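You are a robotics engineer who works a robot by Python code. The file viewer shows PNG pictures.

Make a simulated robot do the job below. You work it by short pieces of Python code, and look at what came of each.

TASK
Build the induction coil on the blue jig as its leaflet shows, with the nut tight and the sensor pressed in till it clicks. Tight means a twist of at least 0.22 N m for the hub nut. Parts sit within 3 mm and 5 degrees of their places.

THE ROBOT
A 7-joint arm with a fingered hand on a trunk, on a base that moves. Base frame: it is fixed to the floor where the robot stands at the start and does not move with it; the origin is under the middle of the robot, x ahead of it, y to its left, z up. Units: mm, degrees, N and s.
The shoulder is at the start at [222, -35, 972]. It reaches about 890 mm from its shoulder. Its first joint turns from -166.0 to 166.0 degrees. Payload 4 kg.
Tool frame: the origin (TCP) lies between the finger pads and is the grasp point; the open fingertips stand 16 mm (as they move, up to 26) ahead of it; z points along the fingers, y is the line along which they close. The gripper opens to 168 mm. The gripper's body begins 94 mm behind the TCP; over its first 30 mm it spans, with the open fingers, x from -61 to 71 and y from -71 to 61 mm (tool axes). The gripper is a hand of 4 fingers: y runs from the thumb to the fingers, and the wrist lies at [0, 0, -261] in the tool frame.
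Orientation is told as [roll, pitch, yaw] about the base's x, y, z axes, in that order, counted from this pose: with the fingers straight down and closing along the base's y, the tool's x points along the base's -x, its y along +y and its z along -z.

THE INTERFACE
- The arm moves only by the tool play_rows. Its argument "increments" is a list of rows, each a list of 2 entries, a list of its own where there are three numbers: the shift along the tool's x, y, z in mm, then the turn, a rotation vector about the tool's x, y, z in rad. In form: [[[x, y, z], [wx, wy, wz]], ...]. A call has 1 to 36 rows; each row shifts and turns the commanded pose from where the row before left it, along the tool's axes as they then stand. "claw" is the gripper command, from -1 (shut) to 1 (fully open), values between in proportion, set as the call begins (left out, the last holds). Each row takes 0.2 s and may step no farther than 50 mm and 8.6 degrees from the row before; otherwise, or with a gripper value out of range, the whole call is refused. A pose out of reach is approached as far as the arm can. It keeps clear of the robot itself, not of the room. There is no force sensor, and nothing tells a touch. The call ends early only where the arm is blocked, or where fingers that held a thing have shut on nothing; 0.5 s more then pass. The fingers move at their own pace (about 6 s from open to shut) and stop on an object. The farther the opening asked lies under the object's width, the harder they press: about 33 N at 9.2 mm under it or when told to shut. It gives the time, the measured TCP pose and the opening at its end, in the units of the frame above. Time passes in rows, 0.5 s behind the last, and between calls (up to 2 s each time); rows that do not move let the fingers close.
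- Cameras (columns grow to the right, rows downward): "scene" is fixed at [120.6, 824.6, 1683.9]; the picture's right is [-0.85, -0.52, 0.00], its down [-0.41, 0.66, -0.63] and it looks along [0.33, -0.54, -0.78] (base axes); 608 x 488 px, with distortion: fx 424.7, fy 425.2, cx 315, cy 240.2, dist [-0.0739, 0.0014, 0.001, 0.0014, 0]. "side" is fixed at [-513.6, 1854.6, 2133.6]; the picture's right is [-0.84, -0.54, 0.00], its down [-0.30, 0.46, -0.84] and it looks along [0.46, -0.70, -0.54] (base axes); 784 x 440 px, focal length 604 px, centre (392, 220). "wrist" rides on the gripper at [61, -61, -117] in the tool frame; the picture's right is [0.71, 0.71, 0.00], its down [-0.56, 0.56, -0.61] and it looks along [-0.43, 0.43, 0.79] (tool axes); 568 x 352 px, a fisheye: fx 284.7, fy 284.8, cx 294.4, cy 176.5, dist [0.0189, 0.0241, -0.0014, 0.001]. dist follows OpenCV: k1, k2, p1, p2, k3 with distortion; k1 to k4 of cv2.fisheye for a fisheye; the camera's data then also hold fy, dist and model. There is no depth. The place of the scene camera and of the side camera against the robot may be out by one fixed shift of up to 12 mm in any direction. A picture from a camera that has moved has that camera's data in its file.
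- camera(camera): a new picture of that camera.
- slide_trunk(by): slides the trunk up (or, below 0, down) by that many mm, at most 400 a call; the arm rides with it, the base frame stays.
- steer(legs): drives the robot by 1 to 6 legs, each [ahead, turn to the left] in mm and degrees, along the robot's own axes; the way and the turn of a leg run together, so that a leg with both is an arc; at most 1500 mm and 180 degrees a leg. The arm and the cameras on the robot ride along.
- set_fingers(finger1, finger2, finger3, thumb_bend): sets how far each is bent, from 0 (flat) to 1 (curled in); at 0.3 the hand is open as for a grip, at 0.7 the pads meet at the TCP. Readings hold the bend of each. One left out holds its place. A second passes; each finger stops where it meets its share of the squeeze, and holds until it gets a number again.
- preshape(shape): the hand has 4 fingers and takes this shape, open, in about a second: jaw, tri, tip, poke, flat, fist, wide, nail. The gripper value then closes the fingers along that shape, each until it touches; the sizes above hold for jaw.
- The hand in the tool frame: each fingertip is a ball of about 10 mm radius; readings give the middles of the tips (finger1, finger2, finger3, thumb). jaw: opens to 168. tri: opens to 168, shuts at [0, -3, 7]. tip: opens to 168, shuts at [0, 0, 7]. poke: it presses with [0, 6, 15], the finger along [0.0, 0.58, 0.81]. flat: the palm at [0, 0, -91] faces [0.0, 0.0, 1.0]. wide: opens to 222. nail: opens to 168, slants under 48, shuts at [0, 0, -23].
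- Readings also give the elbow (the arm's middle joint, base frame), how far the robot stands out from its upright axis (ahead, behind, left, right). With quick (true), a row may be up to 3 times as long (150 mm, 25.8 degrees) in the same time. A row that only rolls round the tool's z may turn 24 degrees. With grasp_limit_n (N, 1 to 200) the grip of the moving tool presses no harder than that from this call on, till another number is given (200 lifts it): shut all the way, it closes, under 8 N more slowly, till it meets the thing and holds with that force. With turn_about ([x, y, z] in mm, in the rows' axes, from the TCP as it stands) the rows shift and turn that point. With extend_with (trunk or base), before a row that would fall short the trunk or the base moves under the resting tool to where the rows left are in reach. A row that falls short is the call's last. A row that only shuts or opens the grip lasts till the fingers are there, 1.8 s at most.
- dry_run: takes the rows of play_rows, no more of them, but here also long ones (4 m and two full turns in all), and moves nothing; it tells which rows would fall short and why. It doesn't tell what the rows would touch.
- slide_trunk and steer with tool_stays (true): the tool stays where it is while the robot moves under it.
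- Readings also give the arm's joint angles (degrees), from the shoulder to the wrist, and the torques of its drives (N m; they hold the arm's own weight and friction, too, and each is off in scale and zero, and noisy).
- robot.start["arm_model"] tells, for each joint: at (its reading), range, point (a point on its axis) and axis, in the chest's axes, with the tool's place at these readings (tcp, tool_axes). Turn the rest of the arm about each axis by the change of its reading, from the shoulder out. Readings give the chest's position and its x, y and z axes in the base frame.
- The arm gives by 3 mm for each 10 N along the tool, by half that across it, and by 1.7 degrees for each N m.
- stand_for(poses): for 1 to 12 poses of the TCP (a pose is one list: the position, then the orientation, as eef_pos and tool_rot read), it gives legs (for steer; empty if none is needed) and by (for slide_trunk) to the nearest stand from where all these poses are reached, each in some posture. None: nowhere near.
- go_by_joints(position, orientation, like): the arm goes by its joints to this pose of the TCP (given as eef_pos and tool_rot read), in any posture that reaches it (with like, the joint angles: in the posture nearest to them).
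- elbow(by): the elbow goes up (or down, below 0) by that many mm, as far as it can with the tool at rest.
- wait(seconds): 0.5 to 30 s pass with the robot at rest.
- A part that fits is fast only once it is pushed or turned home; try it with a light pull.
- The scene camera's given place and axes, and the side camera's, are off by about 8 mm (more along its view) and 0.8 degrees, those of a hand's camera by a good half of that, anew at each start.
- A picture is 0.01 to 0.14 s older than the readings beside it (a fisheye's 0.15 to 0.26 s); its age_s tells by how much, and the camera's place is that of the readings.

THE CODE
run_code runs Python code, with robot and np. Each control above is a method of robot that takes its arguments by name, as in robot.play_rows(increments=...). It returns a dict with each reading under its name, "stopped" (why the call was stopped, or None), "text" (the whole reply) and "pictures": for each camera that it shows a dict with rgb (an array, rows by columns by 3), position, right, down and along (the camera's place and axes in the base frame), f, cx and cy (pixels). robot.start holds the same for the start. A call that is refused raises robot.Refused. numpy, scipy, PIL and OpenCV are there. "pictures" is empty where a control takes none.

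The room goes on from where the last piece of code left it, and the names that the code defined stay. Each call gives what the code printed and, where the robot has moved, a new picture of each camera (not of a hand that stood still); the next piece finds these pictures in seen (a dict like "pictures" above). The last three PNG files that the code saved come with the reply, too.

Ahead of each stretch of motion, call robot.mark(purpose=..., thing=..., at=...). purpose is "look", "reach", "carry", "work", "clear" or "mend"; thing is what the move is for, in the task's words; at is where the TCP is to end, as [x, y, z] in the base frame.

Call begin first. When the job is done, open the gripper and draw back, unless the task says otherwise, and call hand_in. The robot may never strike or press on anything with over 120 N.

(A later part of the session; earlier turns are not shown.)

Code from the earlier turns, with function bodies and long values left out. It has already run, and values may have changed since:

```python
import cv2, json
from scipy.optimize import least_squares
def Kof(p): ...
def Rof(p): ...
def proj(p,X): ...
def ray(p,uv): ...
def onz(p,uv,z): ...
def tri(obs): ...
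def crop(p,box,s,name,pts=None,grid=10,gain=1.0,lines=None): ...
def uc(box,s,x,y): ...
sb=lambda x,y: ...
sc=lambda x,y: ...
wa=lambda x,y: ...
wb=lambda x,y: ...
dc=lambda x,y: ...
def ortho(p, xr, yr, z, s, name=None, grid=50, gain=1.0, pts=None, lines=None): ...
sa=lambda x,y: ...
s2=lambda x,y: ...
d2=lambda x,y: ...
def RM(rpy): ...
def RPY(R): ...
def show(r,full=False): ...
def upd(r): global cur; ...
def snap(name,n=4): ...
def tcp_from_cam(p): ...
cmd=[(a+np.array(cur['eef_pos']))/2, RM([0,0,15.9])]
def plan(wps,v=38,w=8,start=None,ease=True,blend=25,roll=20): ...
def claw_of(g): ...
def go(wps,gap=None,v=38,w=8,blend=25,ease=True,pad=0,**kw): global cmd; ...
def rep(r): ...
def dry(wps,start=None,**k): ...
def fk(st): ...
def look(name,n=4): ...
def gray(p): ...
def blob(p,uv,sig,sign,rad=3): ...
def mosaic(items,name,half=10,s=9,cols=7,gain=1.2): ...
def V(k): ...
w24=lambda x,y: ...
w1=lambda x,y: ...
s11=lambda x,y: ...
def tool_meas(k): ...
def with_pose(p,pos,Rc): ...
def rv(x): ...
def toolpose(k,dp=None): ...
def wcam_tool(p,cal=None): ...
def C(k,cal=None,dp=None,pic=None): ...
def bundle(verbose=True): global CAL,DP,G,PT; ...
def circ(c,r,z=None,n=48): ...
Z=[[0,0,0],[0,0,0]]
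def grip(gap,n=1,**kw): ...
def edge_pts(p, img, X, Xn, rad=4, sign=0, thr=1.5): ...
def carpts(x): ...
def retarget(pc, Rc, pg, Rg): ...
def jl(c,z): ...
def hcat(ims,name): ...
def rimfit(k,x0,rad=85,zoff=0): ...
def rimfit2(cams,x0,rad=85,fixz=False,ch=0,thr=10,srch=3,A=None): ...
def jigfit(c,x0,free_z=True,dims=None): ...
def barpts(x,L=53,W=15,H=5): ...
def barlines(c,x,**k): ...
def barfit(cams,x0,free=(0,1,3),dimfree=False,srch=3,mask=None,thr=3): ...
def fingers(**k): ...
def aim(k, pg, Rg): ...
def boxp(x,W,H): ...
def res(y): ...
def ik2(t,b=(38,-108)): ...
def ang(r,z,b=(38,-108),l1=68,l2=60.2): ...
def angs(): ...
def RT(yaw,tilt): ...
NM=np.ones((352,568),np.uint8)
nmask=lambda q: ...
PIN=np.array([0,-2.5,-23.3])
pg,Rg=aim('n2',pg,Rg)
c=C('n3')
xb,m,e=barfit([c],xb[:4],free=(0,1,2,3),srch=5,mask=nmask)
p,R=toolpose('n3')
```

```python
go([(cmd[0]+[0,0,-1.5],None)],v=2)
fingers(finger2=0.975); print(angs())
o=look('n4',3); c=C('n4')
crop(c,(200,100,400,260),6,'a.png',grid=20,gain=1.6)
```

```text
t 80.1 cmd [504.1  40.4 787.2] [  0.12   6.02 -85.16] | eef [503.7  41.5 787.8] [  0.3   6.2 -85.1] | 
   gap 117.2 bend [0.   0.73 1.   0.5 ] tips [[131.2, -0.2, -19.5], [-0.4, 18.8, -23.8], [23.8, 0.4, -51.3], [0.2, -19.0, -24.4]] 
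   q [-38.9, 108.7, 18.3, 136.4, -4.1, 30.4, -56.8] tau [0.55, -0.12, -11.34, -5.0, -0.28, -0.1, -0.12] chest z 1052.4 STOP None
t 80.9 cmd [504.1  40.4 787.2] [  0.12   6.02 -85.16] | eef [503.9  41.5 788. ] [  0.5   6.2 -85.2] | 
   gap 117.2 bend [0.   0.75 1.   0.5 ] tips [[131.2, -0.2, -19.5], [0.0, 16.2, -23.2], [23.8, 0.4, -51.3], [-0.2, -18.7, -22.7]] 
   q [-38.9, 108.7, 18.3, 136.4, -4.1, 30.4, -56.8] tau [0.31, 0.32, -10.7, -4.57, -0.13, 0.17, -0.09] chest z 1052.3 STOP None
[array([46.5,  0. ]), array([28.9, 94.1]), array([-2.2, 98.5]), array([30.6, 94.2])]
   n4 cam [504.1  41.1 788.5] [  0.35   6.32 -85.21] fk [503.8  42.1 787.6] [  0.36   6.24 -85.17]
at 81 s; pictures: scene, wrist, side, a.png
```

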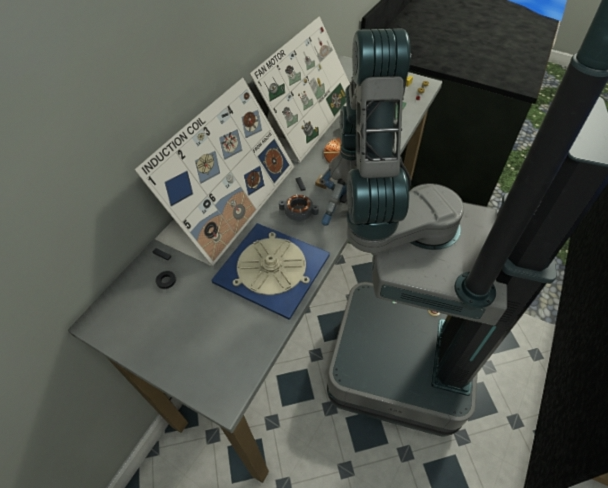

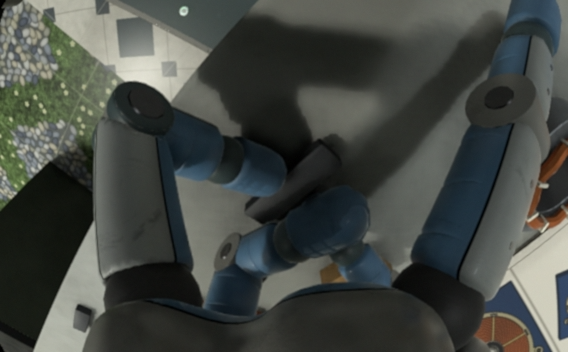

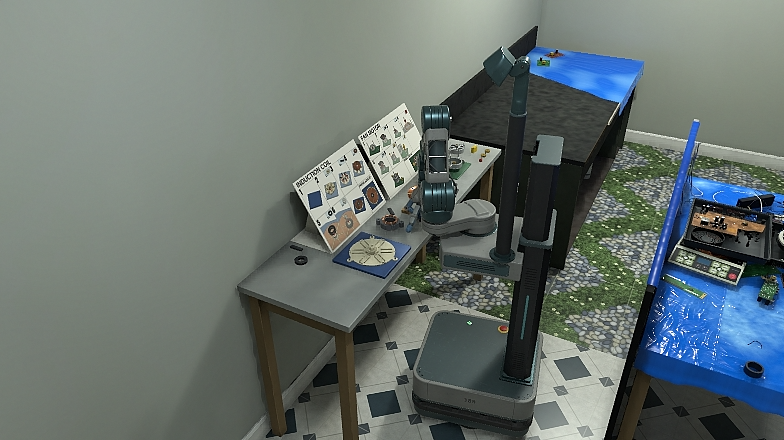

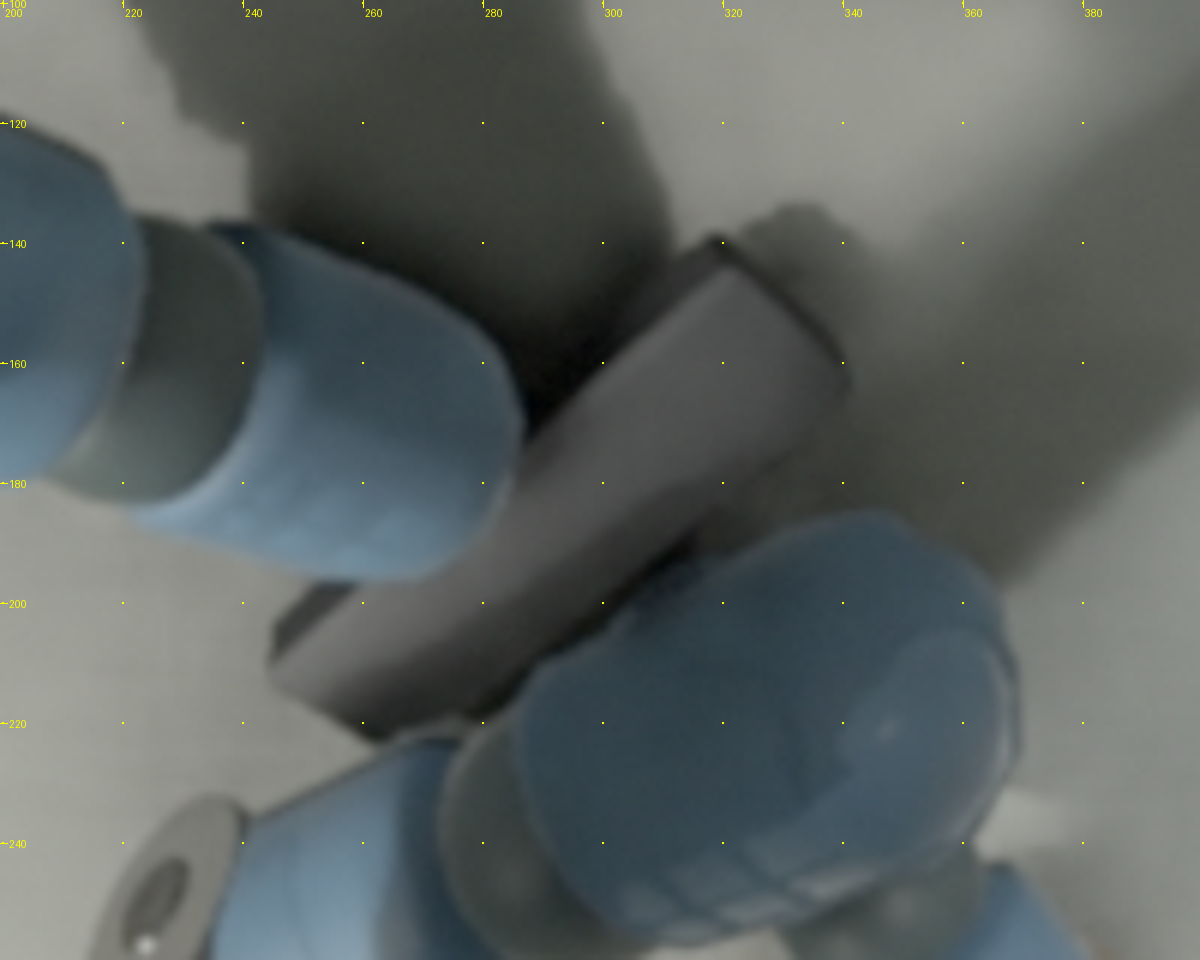

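```python
go([(cmd[0]+[0,0,0.6],None)],v=2)
fingers(finger2=0.985); print(angs())
o=look('n5',3); c=C('n5')
crop(c,(200,100,400,260),6,'a.png',grid=20,gain=1.6)
```

```text
t 81.2 cmd [504.1  40.4 787.8] [  0.12   6.02 -85.16] | eef [503.9  41.5 788. ] [  0.5   6.2 -85.2] | 
   gap 117.2 bend [0.   0.75 1.   0.5 ] tips [[131.2, -0.2, -19.5], [0.0, 16.2, -23.2], [23.8, 0.4, -51.3], [-0.2, -18.7, -22.7]] 
   q [-38.9, 108.7, 18.3, 136.4, -4.1, 30.4, -56.8] tau [0.22, 0.34, -10.64, -4.67, -0.1, 0.22, -0.08] chest z 1052.3 STOP None
t 82.1 cmd [504.1  40.4 787.8] [  0.12   6.02 -85.16] | eef [503.9  41.5 788. ] [  0.5   6.2 -85.2] | 
   gap 117.2 bend [0.   0.76 1.   0.5 ] tips [[131.2, -0.2, -19.5], [-0.5, 14.0, -22.7], [23.8, 0.4, -51.3], [-0.2, -18.7, -22.7]] 
   q [-38.9, 108.7, 18.3, 136.4, -4.1, 30.4, -56.8] tau [0.25, 0.45, -10.86, -4.44, -0.08, 0.21, -0.09] chest z 1052.3 STOP None
[array([46.5,  0. ]), array([27. , 92.8]), array([-2.2, 98.5]), array([30.6, 94.2])]
   n5 cam [504.1  41.1 788.5] [  0.33   6.33 -85.2 ] fk [503.8  42.1 787.6] [  0.35   6.24 -85.17]
at 82 s; pictures: scene, wrist, side, a.png
```

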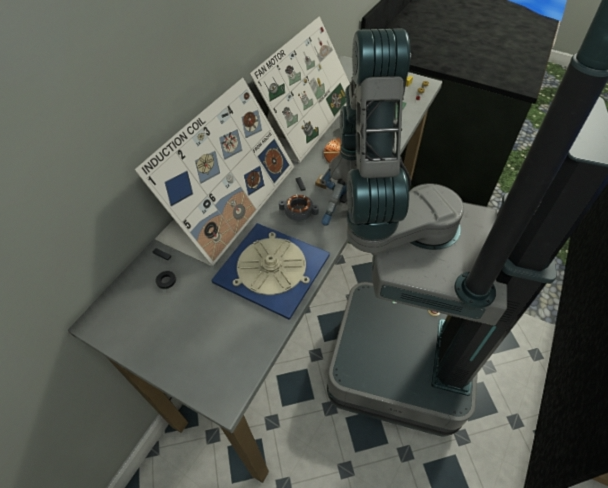

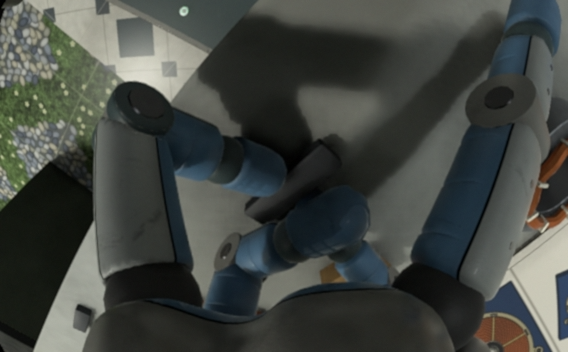

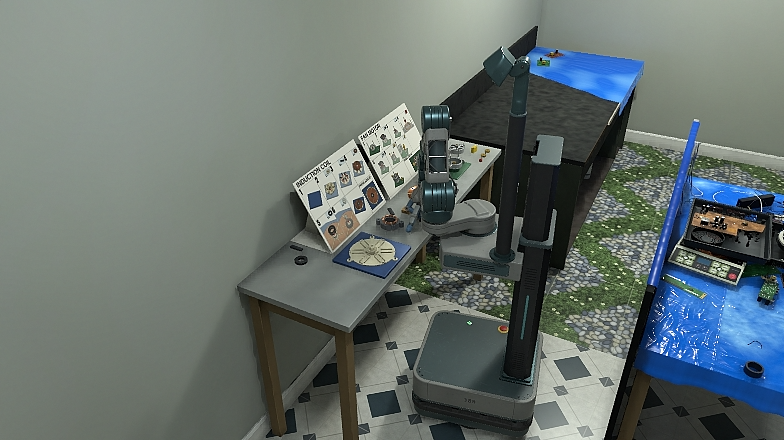

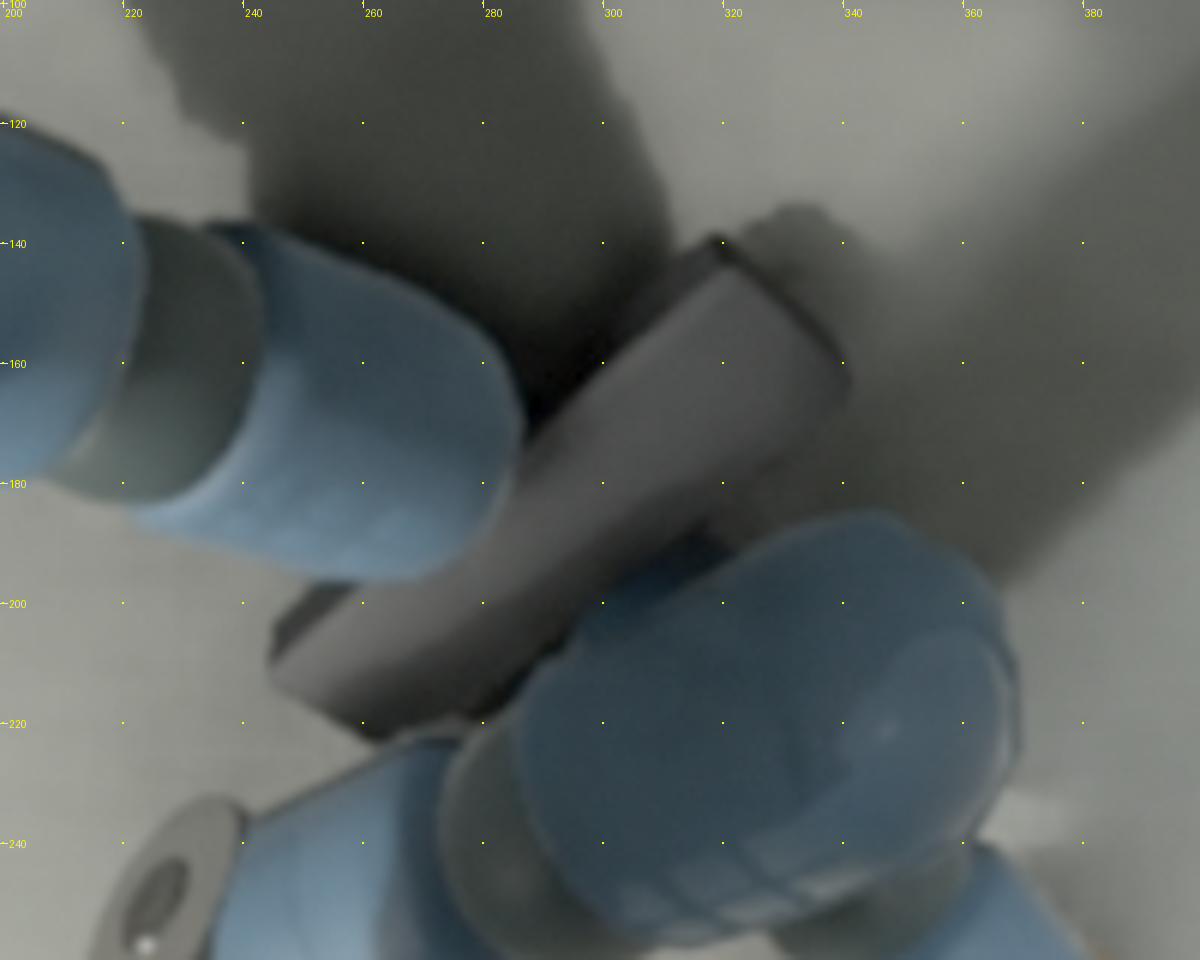

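```python
r=upd(robot.play_rows(increments=[Z],grasp_limit_n=18)); rep(r)
fingers(finger2=0.985); print(angs())
o=look('n6',3); c=C('n6')
crop(c,(200,100,400,260),6,'a.png',grid=20,gain=1.6)
```

```text
t 82.4 cmd [504.1  40.4 787.8] [  0.12   6.02 -85.16] | eef [503.9  41.5 788. ] [  0.5   6.2 -85.2] | 
   gap 116.9 bend [0.   0.76 1.   0.5 ] tips [[131.2, -0.2, -19.5], [-0.5, 14.0, -22.7], [23.8, 0.4, -51.3], [-0.2, -18.7, -22.7]] 
   q [-38.9, 108.7, 18.3, 136.4, -4.1, 30.4, -56.8] tau [0.25, 0.36, -10.47, -4.45, -0.06, 0.24, -0.09] chest z 1052.3 STOP None
t 83.3 cmd [504.1  40.4 787.8] [  0.12   6.02 -85.16] | eef [504.8  40.2 787.6] [  0.5   6.2 -85.2] | 
   gap 113.8 bend [0.   0.77 1.   0.5 ] tips [[126.9, 0.1, -15.5], [-0.1, 10.3, -22.2], [23.8, 0.4, -51.3], [-0.2, -20.9, -23.7]] 
   q [-38.9, 108.6, 18.2, 136.4, -4.1, 30.5, -56.7] tau [0.26, 0.65, -10.18, -3.97, 0.16, 0.31, -0.09] chest z 1052.3 STOP None
[array([43.9,  0. ]), array([24. , 90.8]), array([-2.2, 98.5]), array([32.6, 96. ])]
   n6 cam [504.4  41.1 789. ] [  0.34   6.31 -85.18] fk [504.2  42.4 788.1] [  0.34   6.24 -85.17]
at 83 s; pictures: scene, wrist, side, a.png
```

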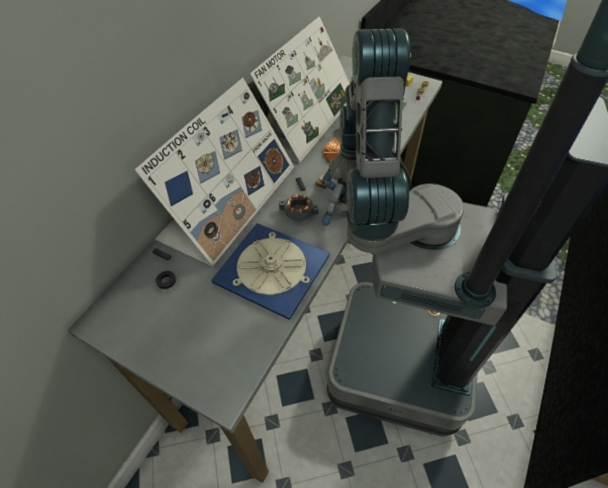

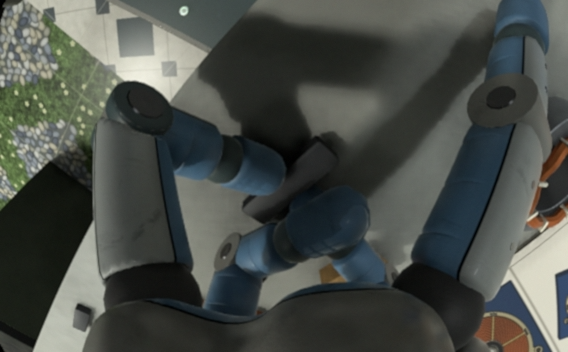

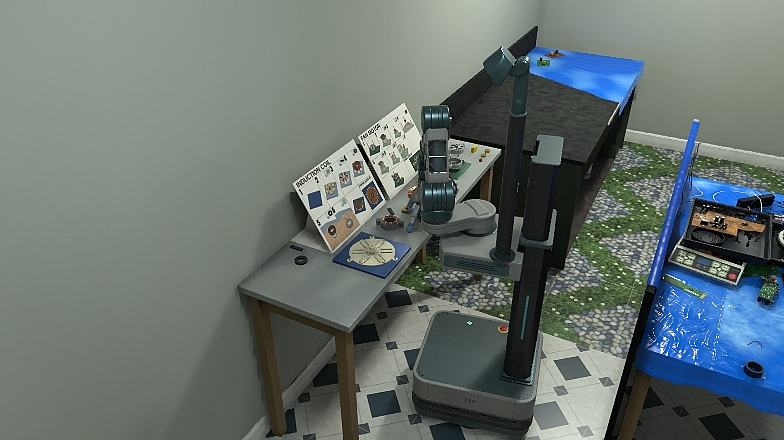

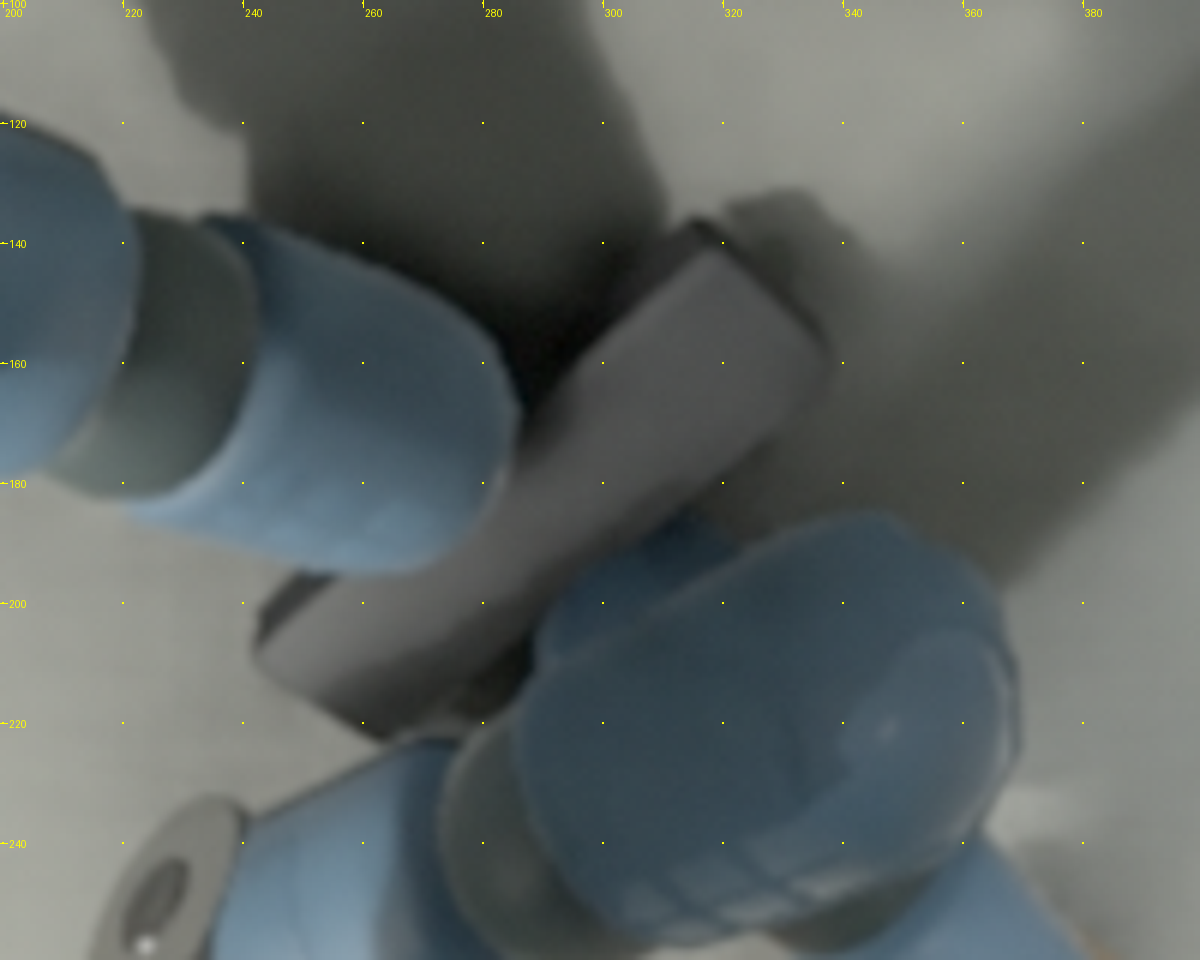

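```python
robot.mark(purpose='carry',thing='ferrite bar',at=[541,306,808])
go([(cmd[0]+[0,0,20],None)],v=7); print(angs())
o=look('n7',3); c=C('n7')
crop(c,(200,100,400,260),6,'a.png',grid=20,gain=1.6)
```

```text
t 84.6 cmd [504.1  40.4 807.8] [  0.12   6.02 -85.16] | eef [504.4  40.8 806.4] [  0.3   6.2 -85. ] | 
   gap 113.8 bend [0.   0.77 1.   0.5 ] tips [[126.9, 0.1, -15.5], [0.5, 8.8, -22.6], [23.8, 0.4, -51.3], [-0.2, -20.9, -23.7]] 
   q [-38.9, 108.8, 14.3, 136.4, -4.3, 34.4, -56.5] tau [0.34, 0.26, -10.93, -5.53, -0.27, 0.17, -0.1] chest z 1052.3 STOP None
[array([43.9,  0. ]), array([23. , 90.7]), array([-2.2, 98.5]), array([32.6, 96. ])]
   n7 cam [503.5  40.7 805.9] [  0.31   6.26 -85.21] fk [503.6  42.3 806.5] [  0.36   6.26 -85.22]
at 85 s; pictures: scene, wrist, side, a.png
```

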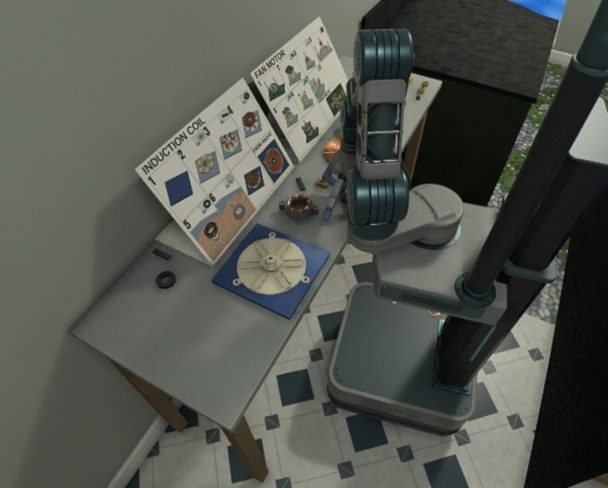

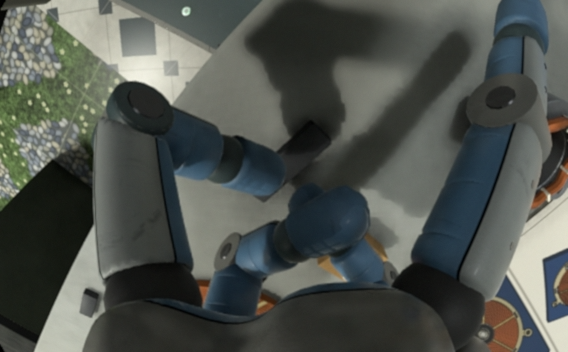

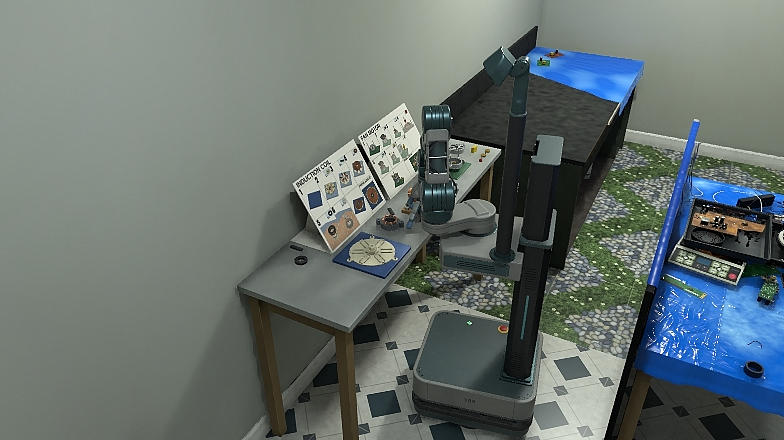

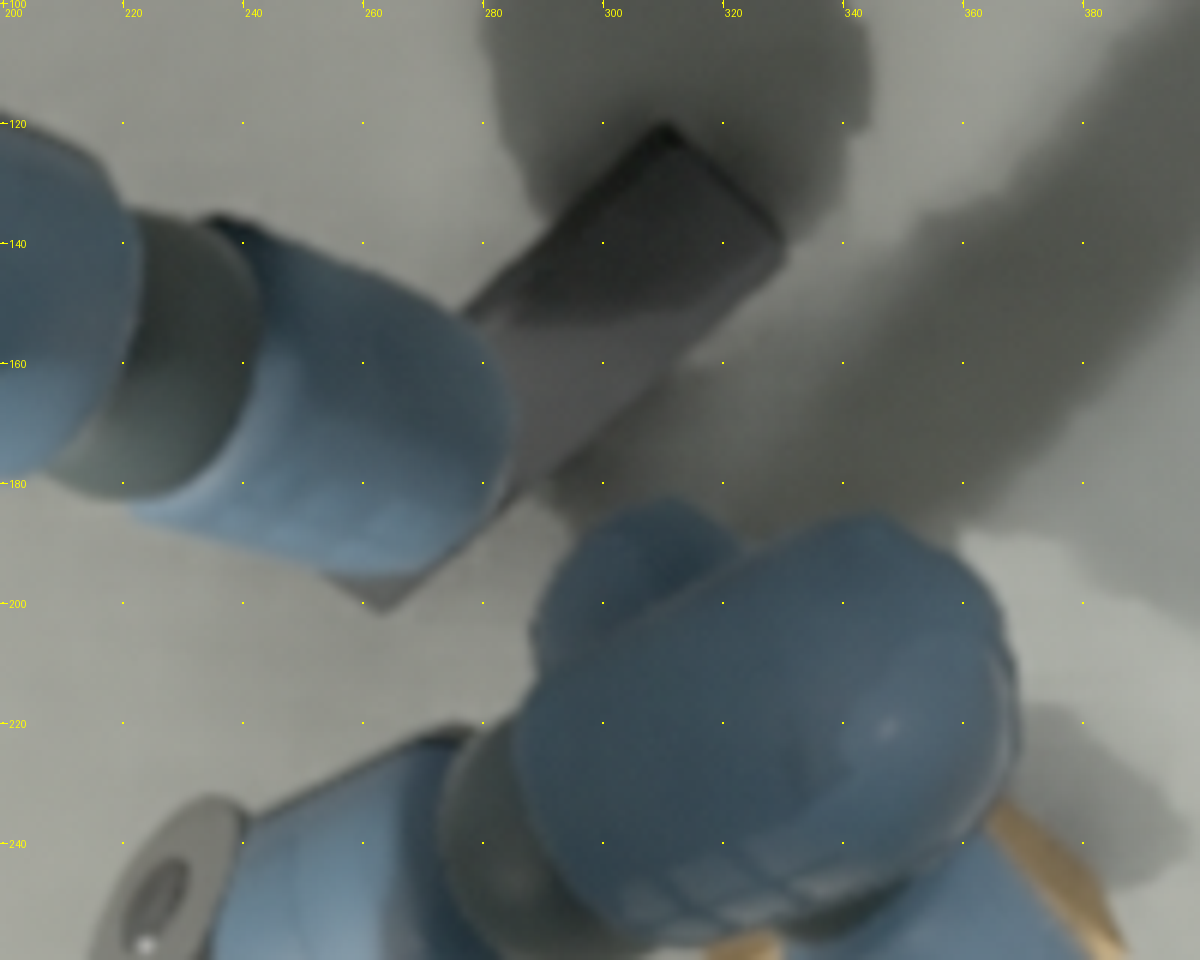

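```python
robot.mark(purpose='mend',thing='ferrite bar',at=[504,41,788])
xb,m,e=barfit([c],[499.5,38.5,801,95.5],free=(0,1,3),srch=5,mask=nmask); print(xb.round(2),m,e)
p,R=toolpose('n7'); print(p+R@[0,-6,-23.2])
d=xb[:2]-(p+R@[0,-6,-23.2])[:2]; assert np.abs(d).max()<4
go([(cmd[0]+[d[0],0,-10],None),(cmd[0]+[d[0],0,-20.3],None)],v=7,blend=4,grasp_limit_n=45)
fingers(finger2=1.0); print(angs())
o=look('n8',3); c=C('n8')
crop(c,(200,100,400,260),6,'a.png',grid=20,gain=1.6)
```

```text
[499.52  38.8  801.    95.18   0.     0.    52.    15.     5.  ] 25 0.19145658560261639
[497.86700443  38.50828541 829.3615282 ]
t 85.9 cmd [505.7  40.4 787.5] [  0.12   6.02 -85.16] | eef [505.2  41.3 788.4] [  0.3   6.2 -85. ] | 
   gap 113.8 bend [0.   0.78 1.   0.5 ] tips [[126.9, 0.1, -15.5], [0.5, 8.8, -22.6], [23.8, 0.4, -51.3], [0.5, -18.7, -24.7]] 
   q [-38.5, 108.0, 17.9, 136.5, -4.0, 30.7, -56.5] tau [-0.05, -0.43, -8.72, -4.2, -0.51, -0.43, -0.11] chest z 1052.5 STOP None
t 86.8 cmd [505.7  40.4 787.5] [  0.12   6.02 -85.16] | eef [506.9  40.4 790.1] [  0.2   6.2 -85.2] | 
   gap 113.4 bend [0.   0.78 1.   0.49] tips [[126.9, 0.1, -15.5], [-0.2, 6.1, -20.3], [23.8, 0.4, -51.3], [0.5, -20.8, -23.1]] 
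   q [-38.5, 107.7, 17.7, 136.2, -4.0, 31.0, -56.2] tau [0.48, 0.83, -6.61, -2.11, 0.68, 0.17, -0.1] chest z 1052.4 STOP None
[array([43.9,  0. ]), array([20.1, 86.8]), array([-2.2, 98.5]), array([32.3, 95.2])]
   n8 cam [507.4  39.8 790.8] [  0.2    6.13 -85.2 ] fk [507.2  41.4 791. ] [  0.32   6.01 -85.18]
at 87 s; pictures: scene, wrist, side, a.png
```

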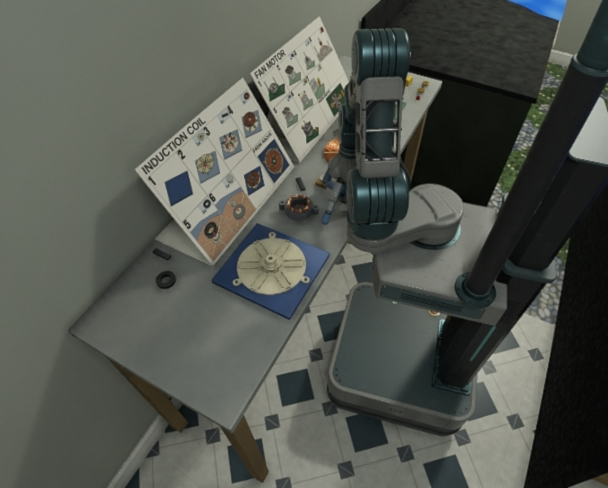

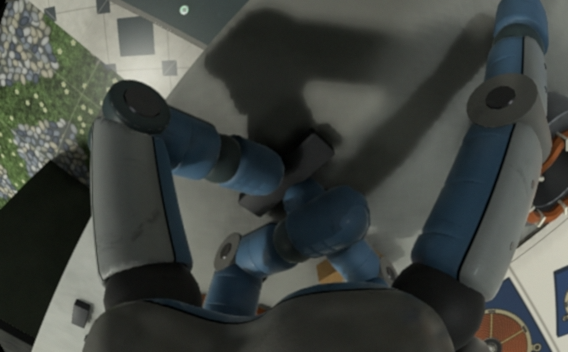

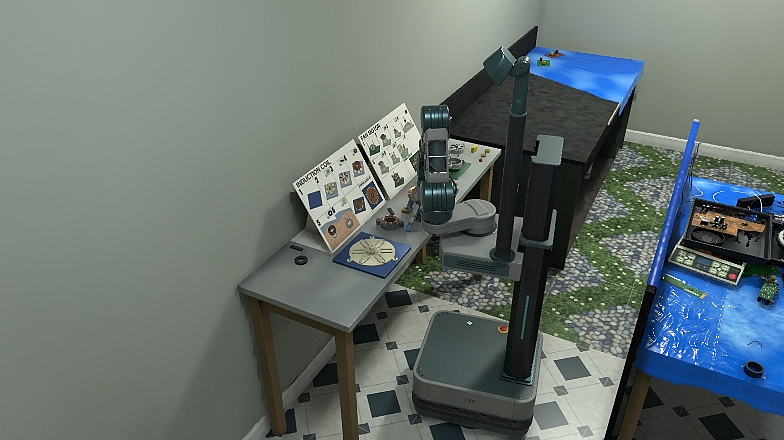

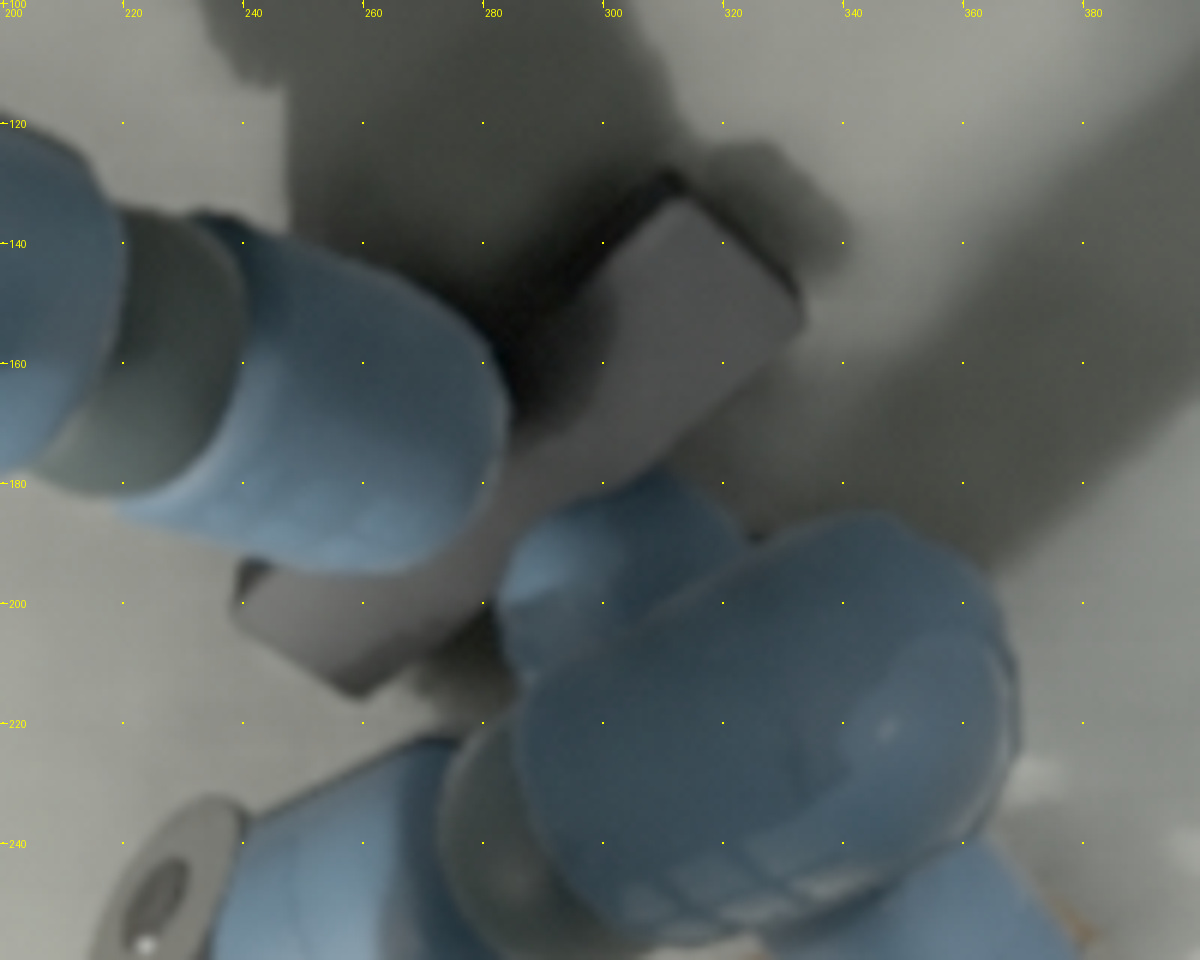

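```python
go([(cmd[0]+[0,0,24],None)],v=8); print(angs())
o=look('n9',3); c=C('n9')
crop(c,(200,100,400,260),6,'a.png',grid=20,gain=1.6)
```

```text
t 87.9 cmd [505.7  40.4 811.5] [  0.12   6.02 -85.16] | eef [505.7  40.7 810.3] [  0.4   6.  -85.1] | 
   gap 113.4 bend [0.   0.79 1.   0.49] tips [[126.9, 0.1, -15.5], [0.1, 3.3, -18.5], [23.8, 0.4, -51.3], [-0.4, -21.5, -21.0]] 
   q [-38.4, 108.1, 13.4, 136.4, -4.3, 35.2, -56.2] tau [0.89, -0.02, -10.29, -6.04, -0.32, 0.29, -0.09] chest z 1052.3 STOP None
[array([43.9,  0. ]), array([17.3, 83.2]), array([-2.2, 98.5]), array([32. , 92.8])]
   n9 cam [506.9  40.5 810.9] [  0.33   6.11 -85.21] fk [505.3  41.7 810.7] [  0.36   6.15 -85.26]
at 88 s; pictures: scene, wrist, side, a.png
```

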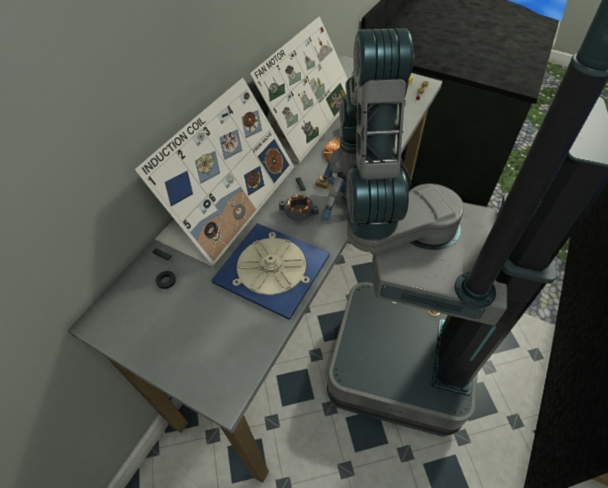

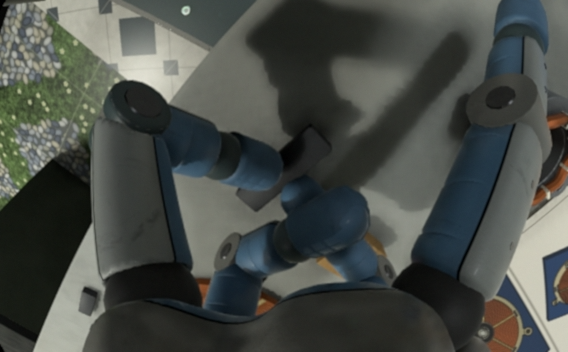

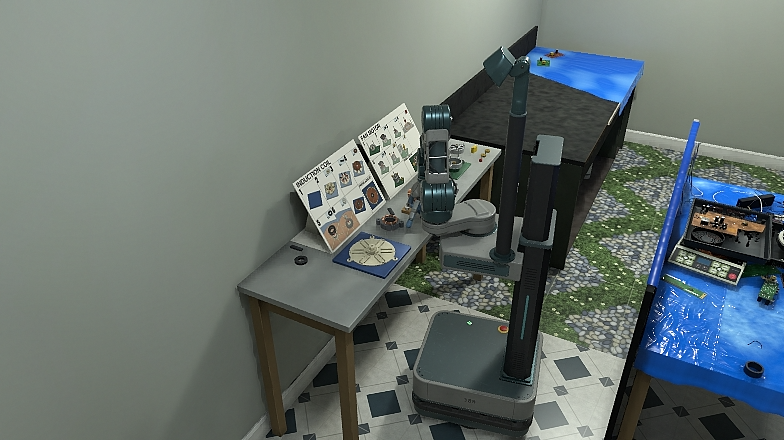

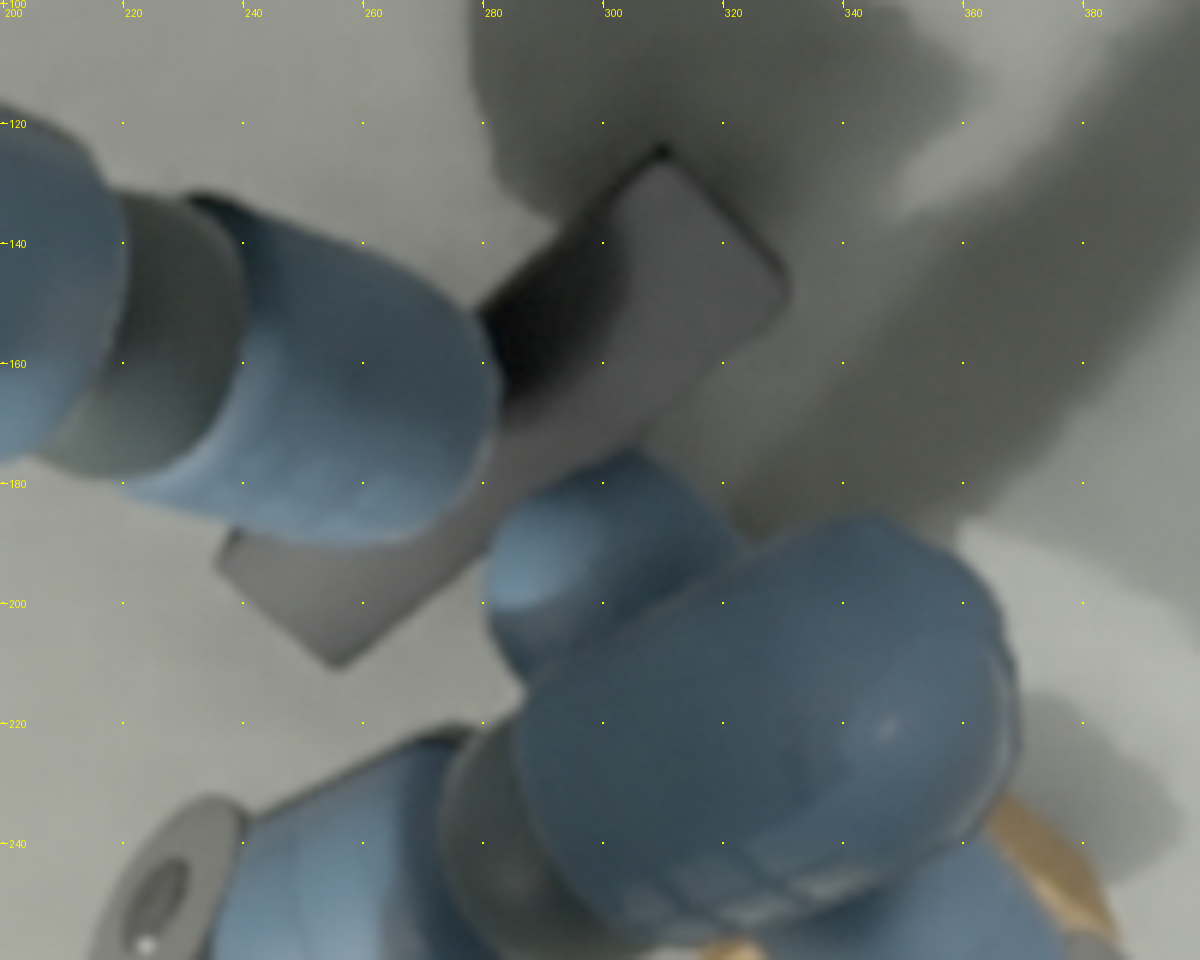

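```python
def cornerfit(k,uv,x0):
    # uv: top corners (+x near), (+x far), (-x far), (-x near), bottom (+x near), in tool sense
    c=C(k)
    def f(x): return barpts(x,52,14.8,5.5)[[4,7,6,5,0]][:len(uv)]
    s=least_squares(lambda x:(proj(c,f(x))-uv).ravel(),x0); return s.x,np.abs(s.fun).max()
xh,e=cornerfit('n9',np.array([(309.5,124.8),(332.5,149),(256,212),(234.5,194),(310,122.5)]),[497,38.5,820,95,0,0]); print(xh.round(2),e)
p,R=toolpose('n9'); print(R.T@(xh[:3]-p))
print(rimfit('p9',[537,356.6,817,0,0]),rimfit('p10',[537,356.6,817,0,0]))
for k in 'SD': print(rimfit2([C(k,pic='n9')],[537,356,817],fixz=True))
cc=rimfit2([C('p10')],[537,356.6,817])[0]; print(cc)
def pocket_lines(cc,a0,z,hw=9,r0=26,r1=81):
    L=[]
    for i in range(6):
        Rm=rv([0,0,a0+60*i]); L.append(np.array([[r0,-hw,0],[r1,-hw,0],[r1,hw,0],[r0,hw,0],[r0,-hw,0]])@Rm.T+[cc[0],cc[1],z])
    return L
ortho(C('p10'),(440,635),(260,455),cc[2]+3.5,6,'a.png',grid=10,gain=.6,lines=pocket_lines(cc,34.3,0))
ortho(C('p4'),(450,545),(520,700),806.5,7,'b.png',grid=10,gain=.5,lines=pocket_lines([536.3,610.2],29.2,0))
crop(c,(200,100,400,260),6,'c.png',grid=20,gain=1.6,lines=barlines(c,xh,L=52,W=14.8,H=5.5))
```

```text
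[497.37  39.25 817.93  94.85 -11.63  -1.64] 0.6043847436133234
[-0.44528961 -8.50686733 -7.39386542]
(array([534.79, 356.37, 817.63,  -0.02,   0.16]), np.int64(117), np.float64(0.1)) (array([537.26, 356.68, 817.82,   0.12,  -0.12]), np.int64(169), np.float64(0.1))
(array([537.17, 356.41, 817.  ]), np.int64(173), np.float64(0.2))
(array([537.44, 355.98, 817.  ]), np.int64(172), np.float64(0.2))
[537.3  356.64 817.97]
at 88 s; pictures: a.png, b.png, c.png
```

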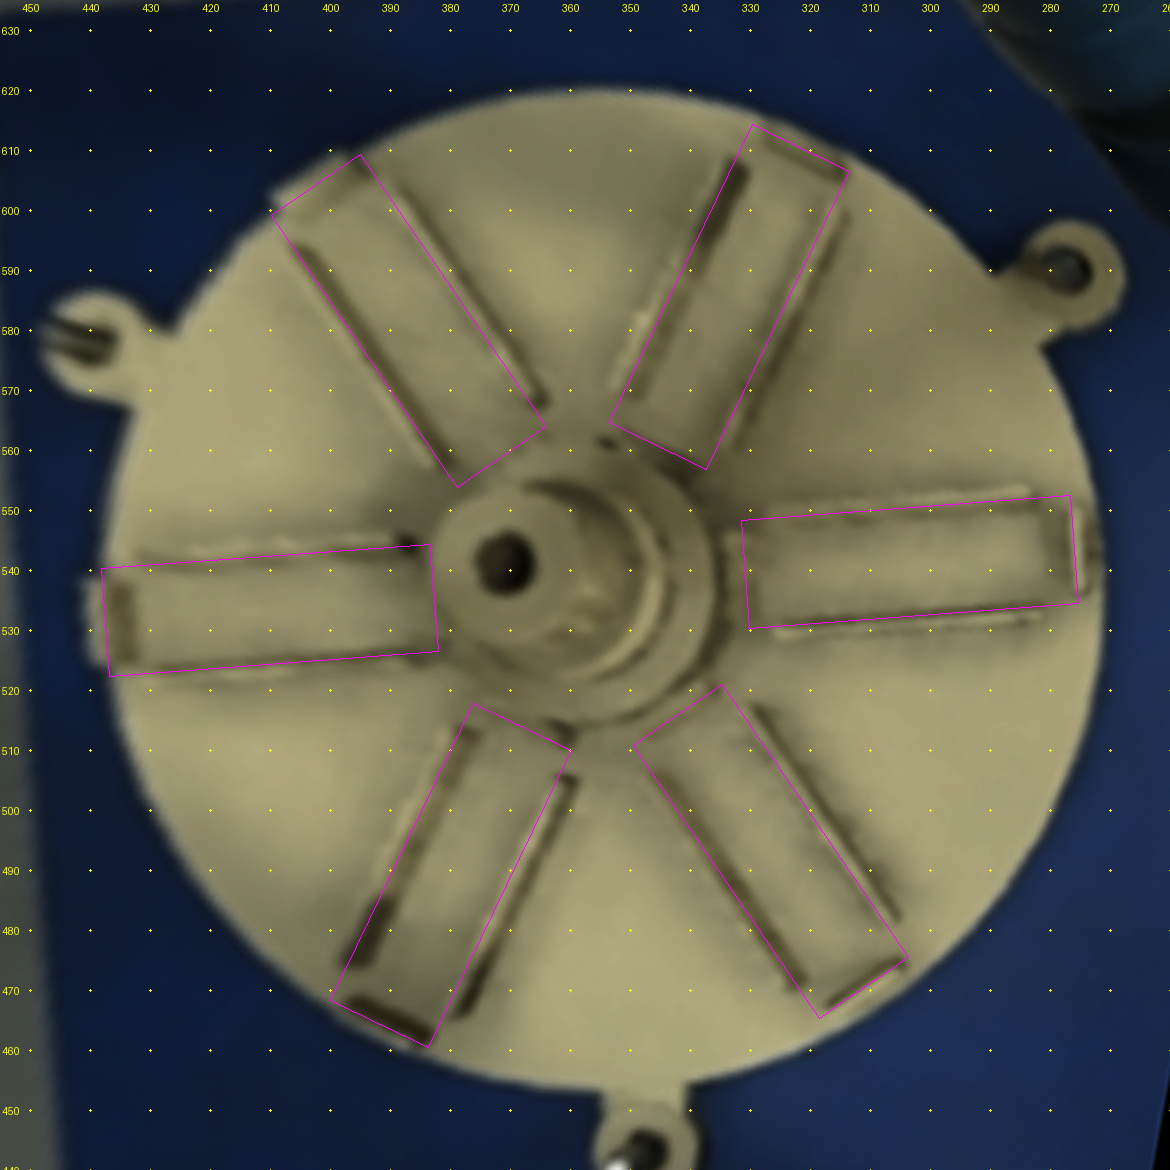

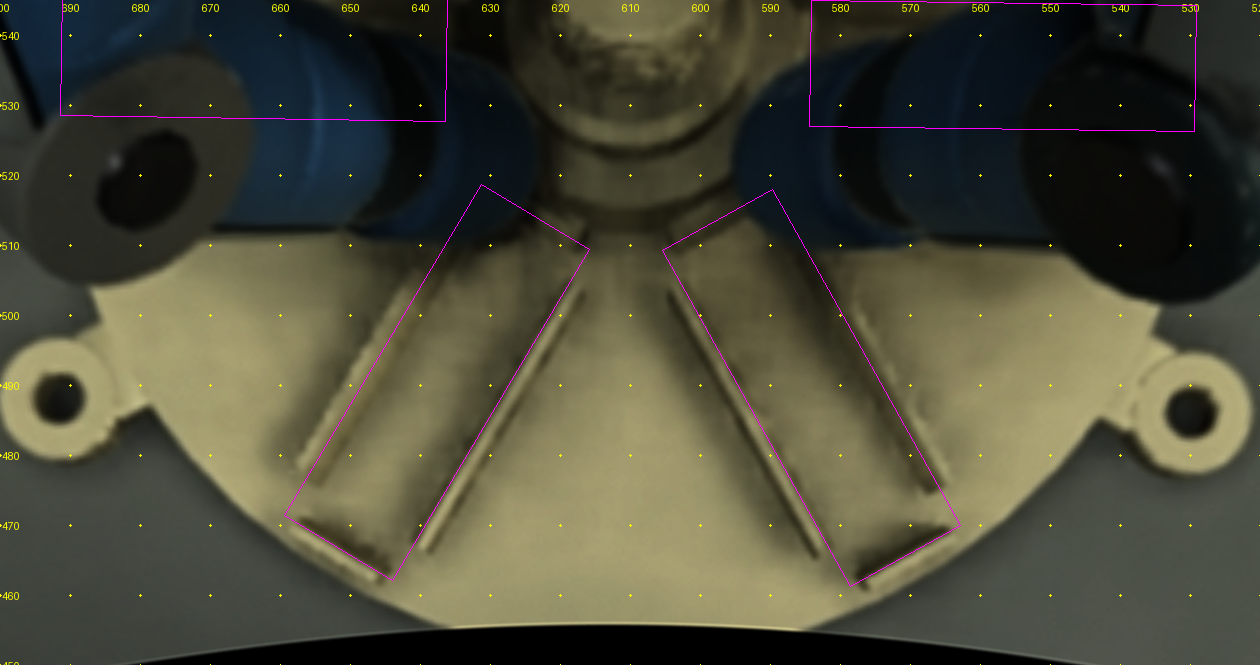

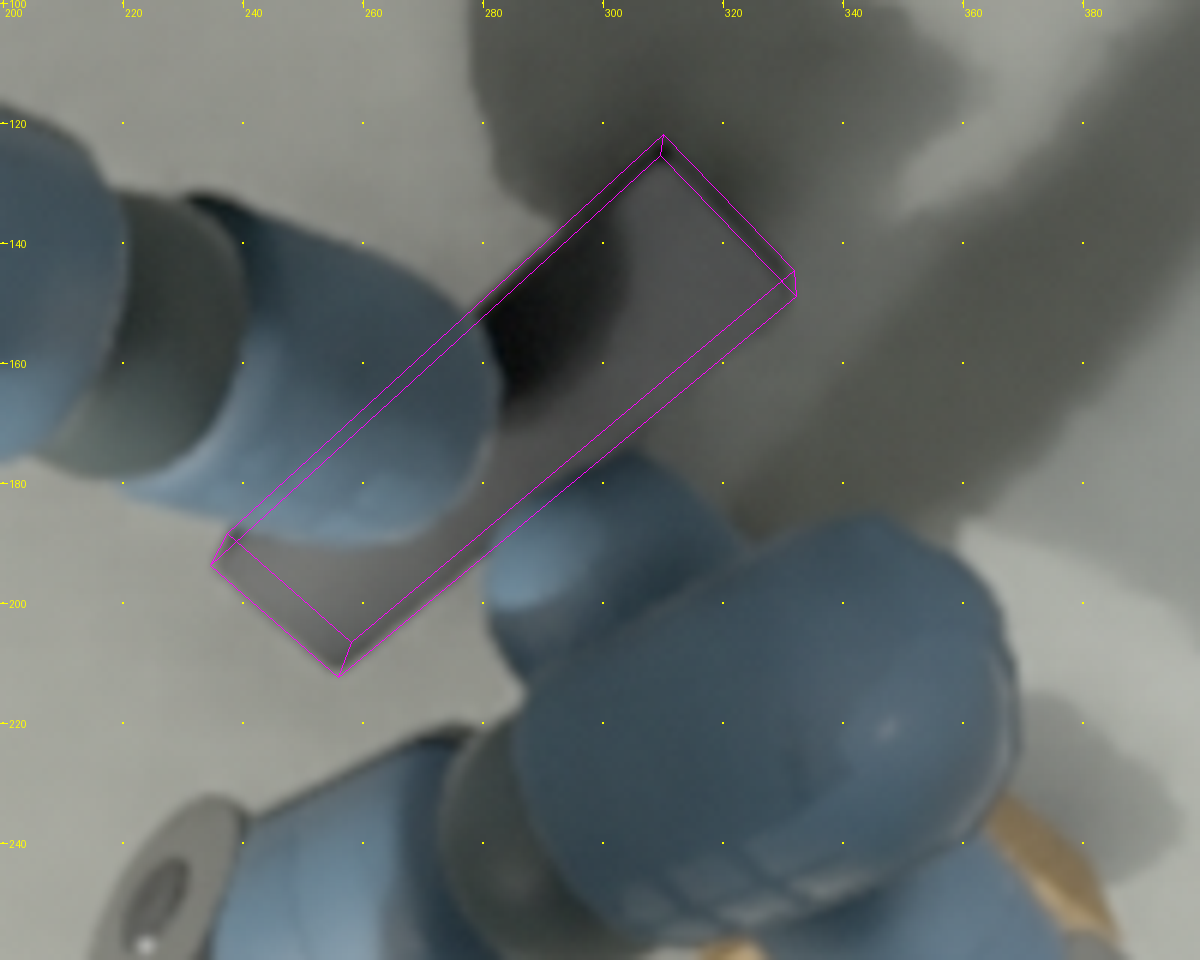

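```python
CC=np.array([537.3,356.6]); A0=34.3; ZF=817.6
def pocket(a): return np.r_[CC+53.5*np.array([np.cos(np.radians(a)),np.sin(np.radians(a))]),ZF]
bt=R.T@(xh[:3]-p)
Rg=RT(-85.7,6); pg=pocket(274.3)+[0,0,11]-Rg@bt; print(pg)
go([([507,45,850],None),([pg[0],pg[1]-8,850],Rg),(pg,None)],v=24,blend=22,pad=1)
print(angs())
o=look('n10',4); c=C('n10')
crop(c,(0,0,568,352),2.4,'a.png',grid=20,gain=1.2,lines=[proj(c,L) for L in pocket_lines(CC,A0,821)])
crop(c,(200,100,400,260),6,'b.png',grid=10,gain=1.3)
```

```text
[549.7031304  305.10072701 821.29318439]
t 91.6 cmd [549.7 305.1 821.3] [  0.    6.  -85.7] | eef [550.1 305.5 820.2] [  0.3   6.  -85.8] | 
   gap 113.5 bend [0.   0.79 1.   0.5 ] tips [[126.9, 0.1, -15.5], [0.1, 3.3, -18.5], [23.8, 0.4, -51.3], [0.0, -20.2, -21.3]] 
   q [-69.6, 83.3, 15.0, 131.0, -7.2, 33.8, 2.1] tau [-0.36, 0.86, -12.18, -6.23, -0.5, -0.15, -0.13] chest z 1051.7 STOP None
[array([43.9,  0. ]), array([17.3, 83.2]), array([-2.2, 98.5]), array([31.2, 92.9])]
   n10 cam [549.2 307.  819.9] [  0.22   6.02 -85.81] fk [548.6 305.5 819.7] [  0.19   5.97 -85.88]
at 92 s; pictures: scene, wrist, side, a.png, b.png
```

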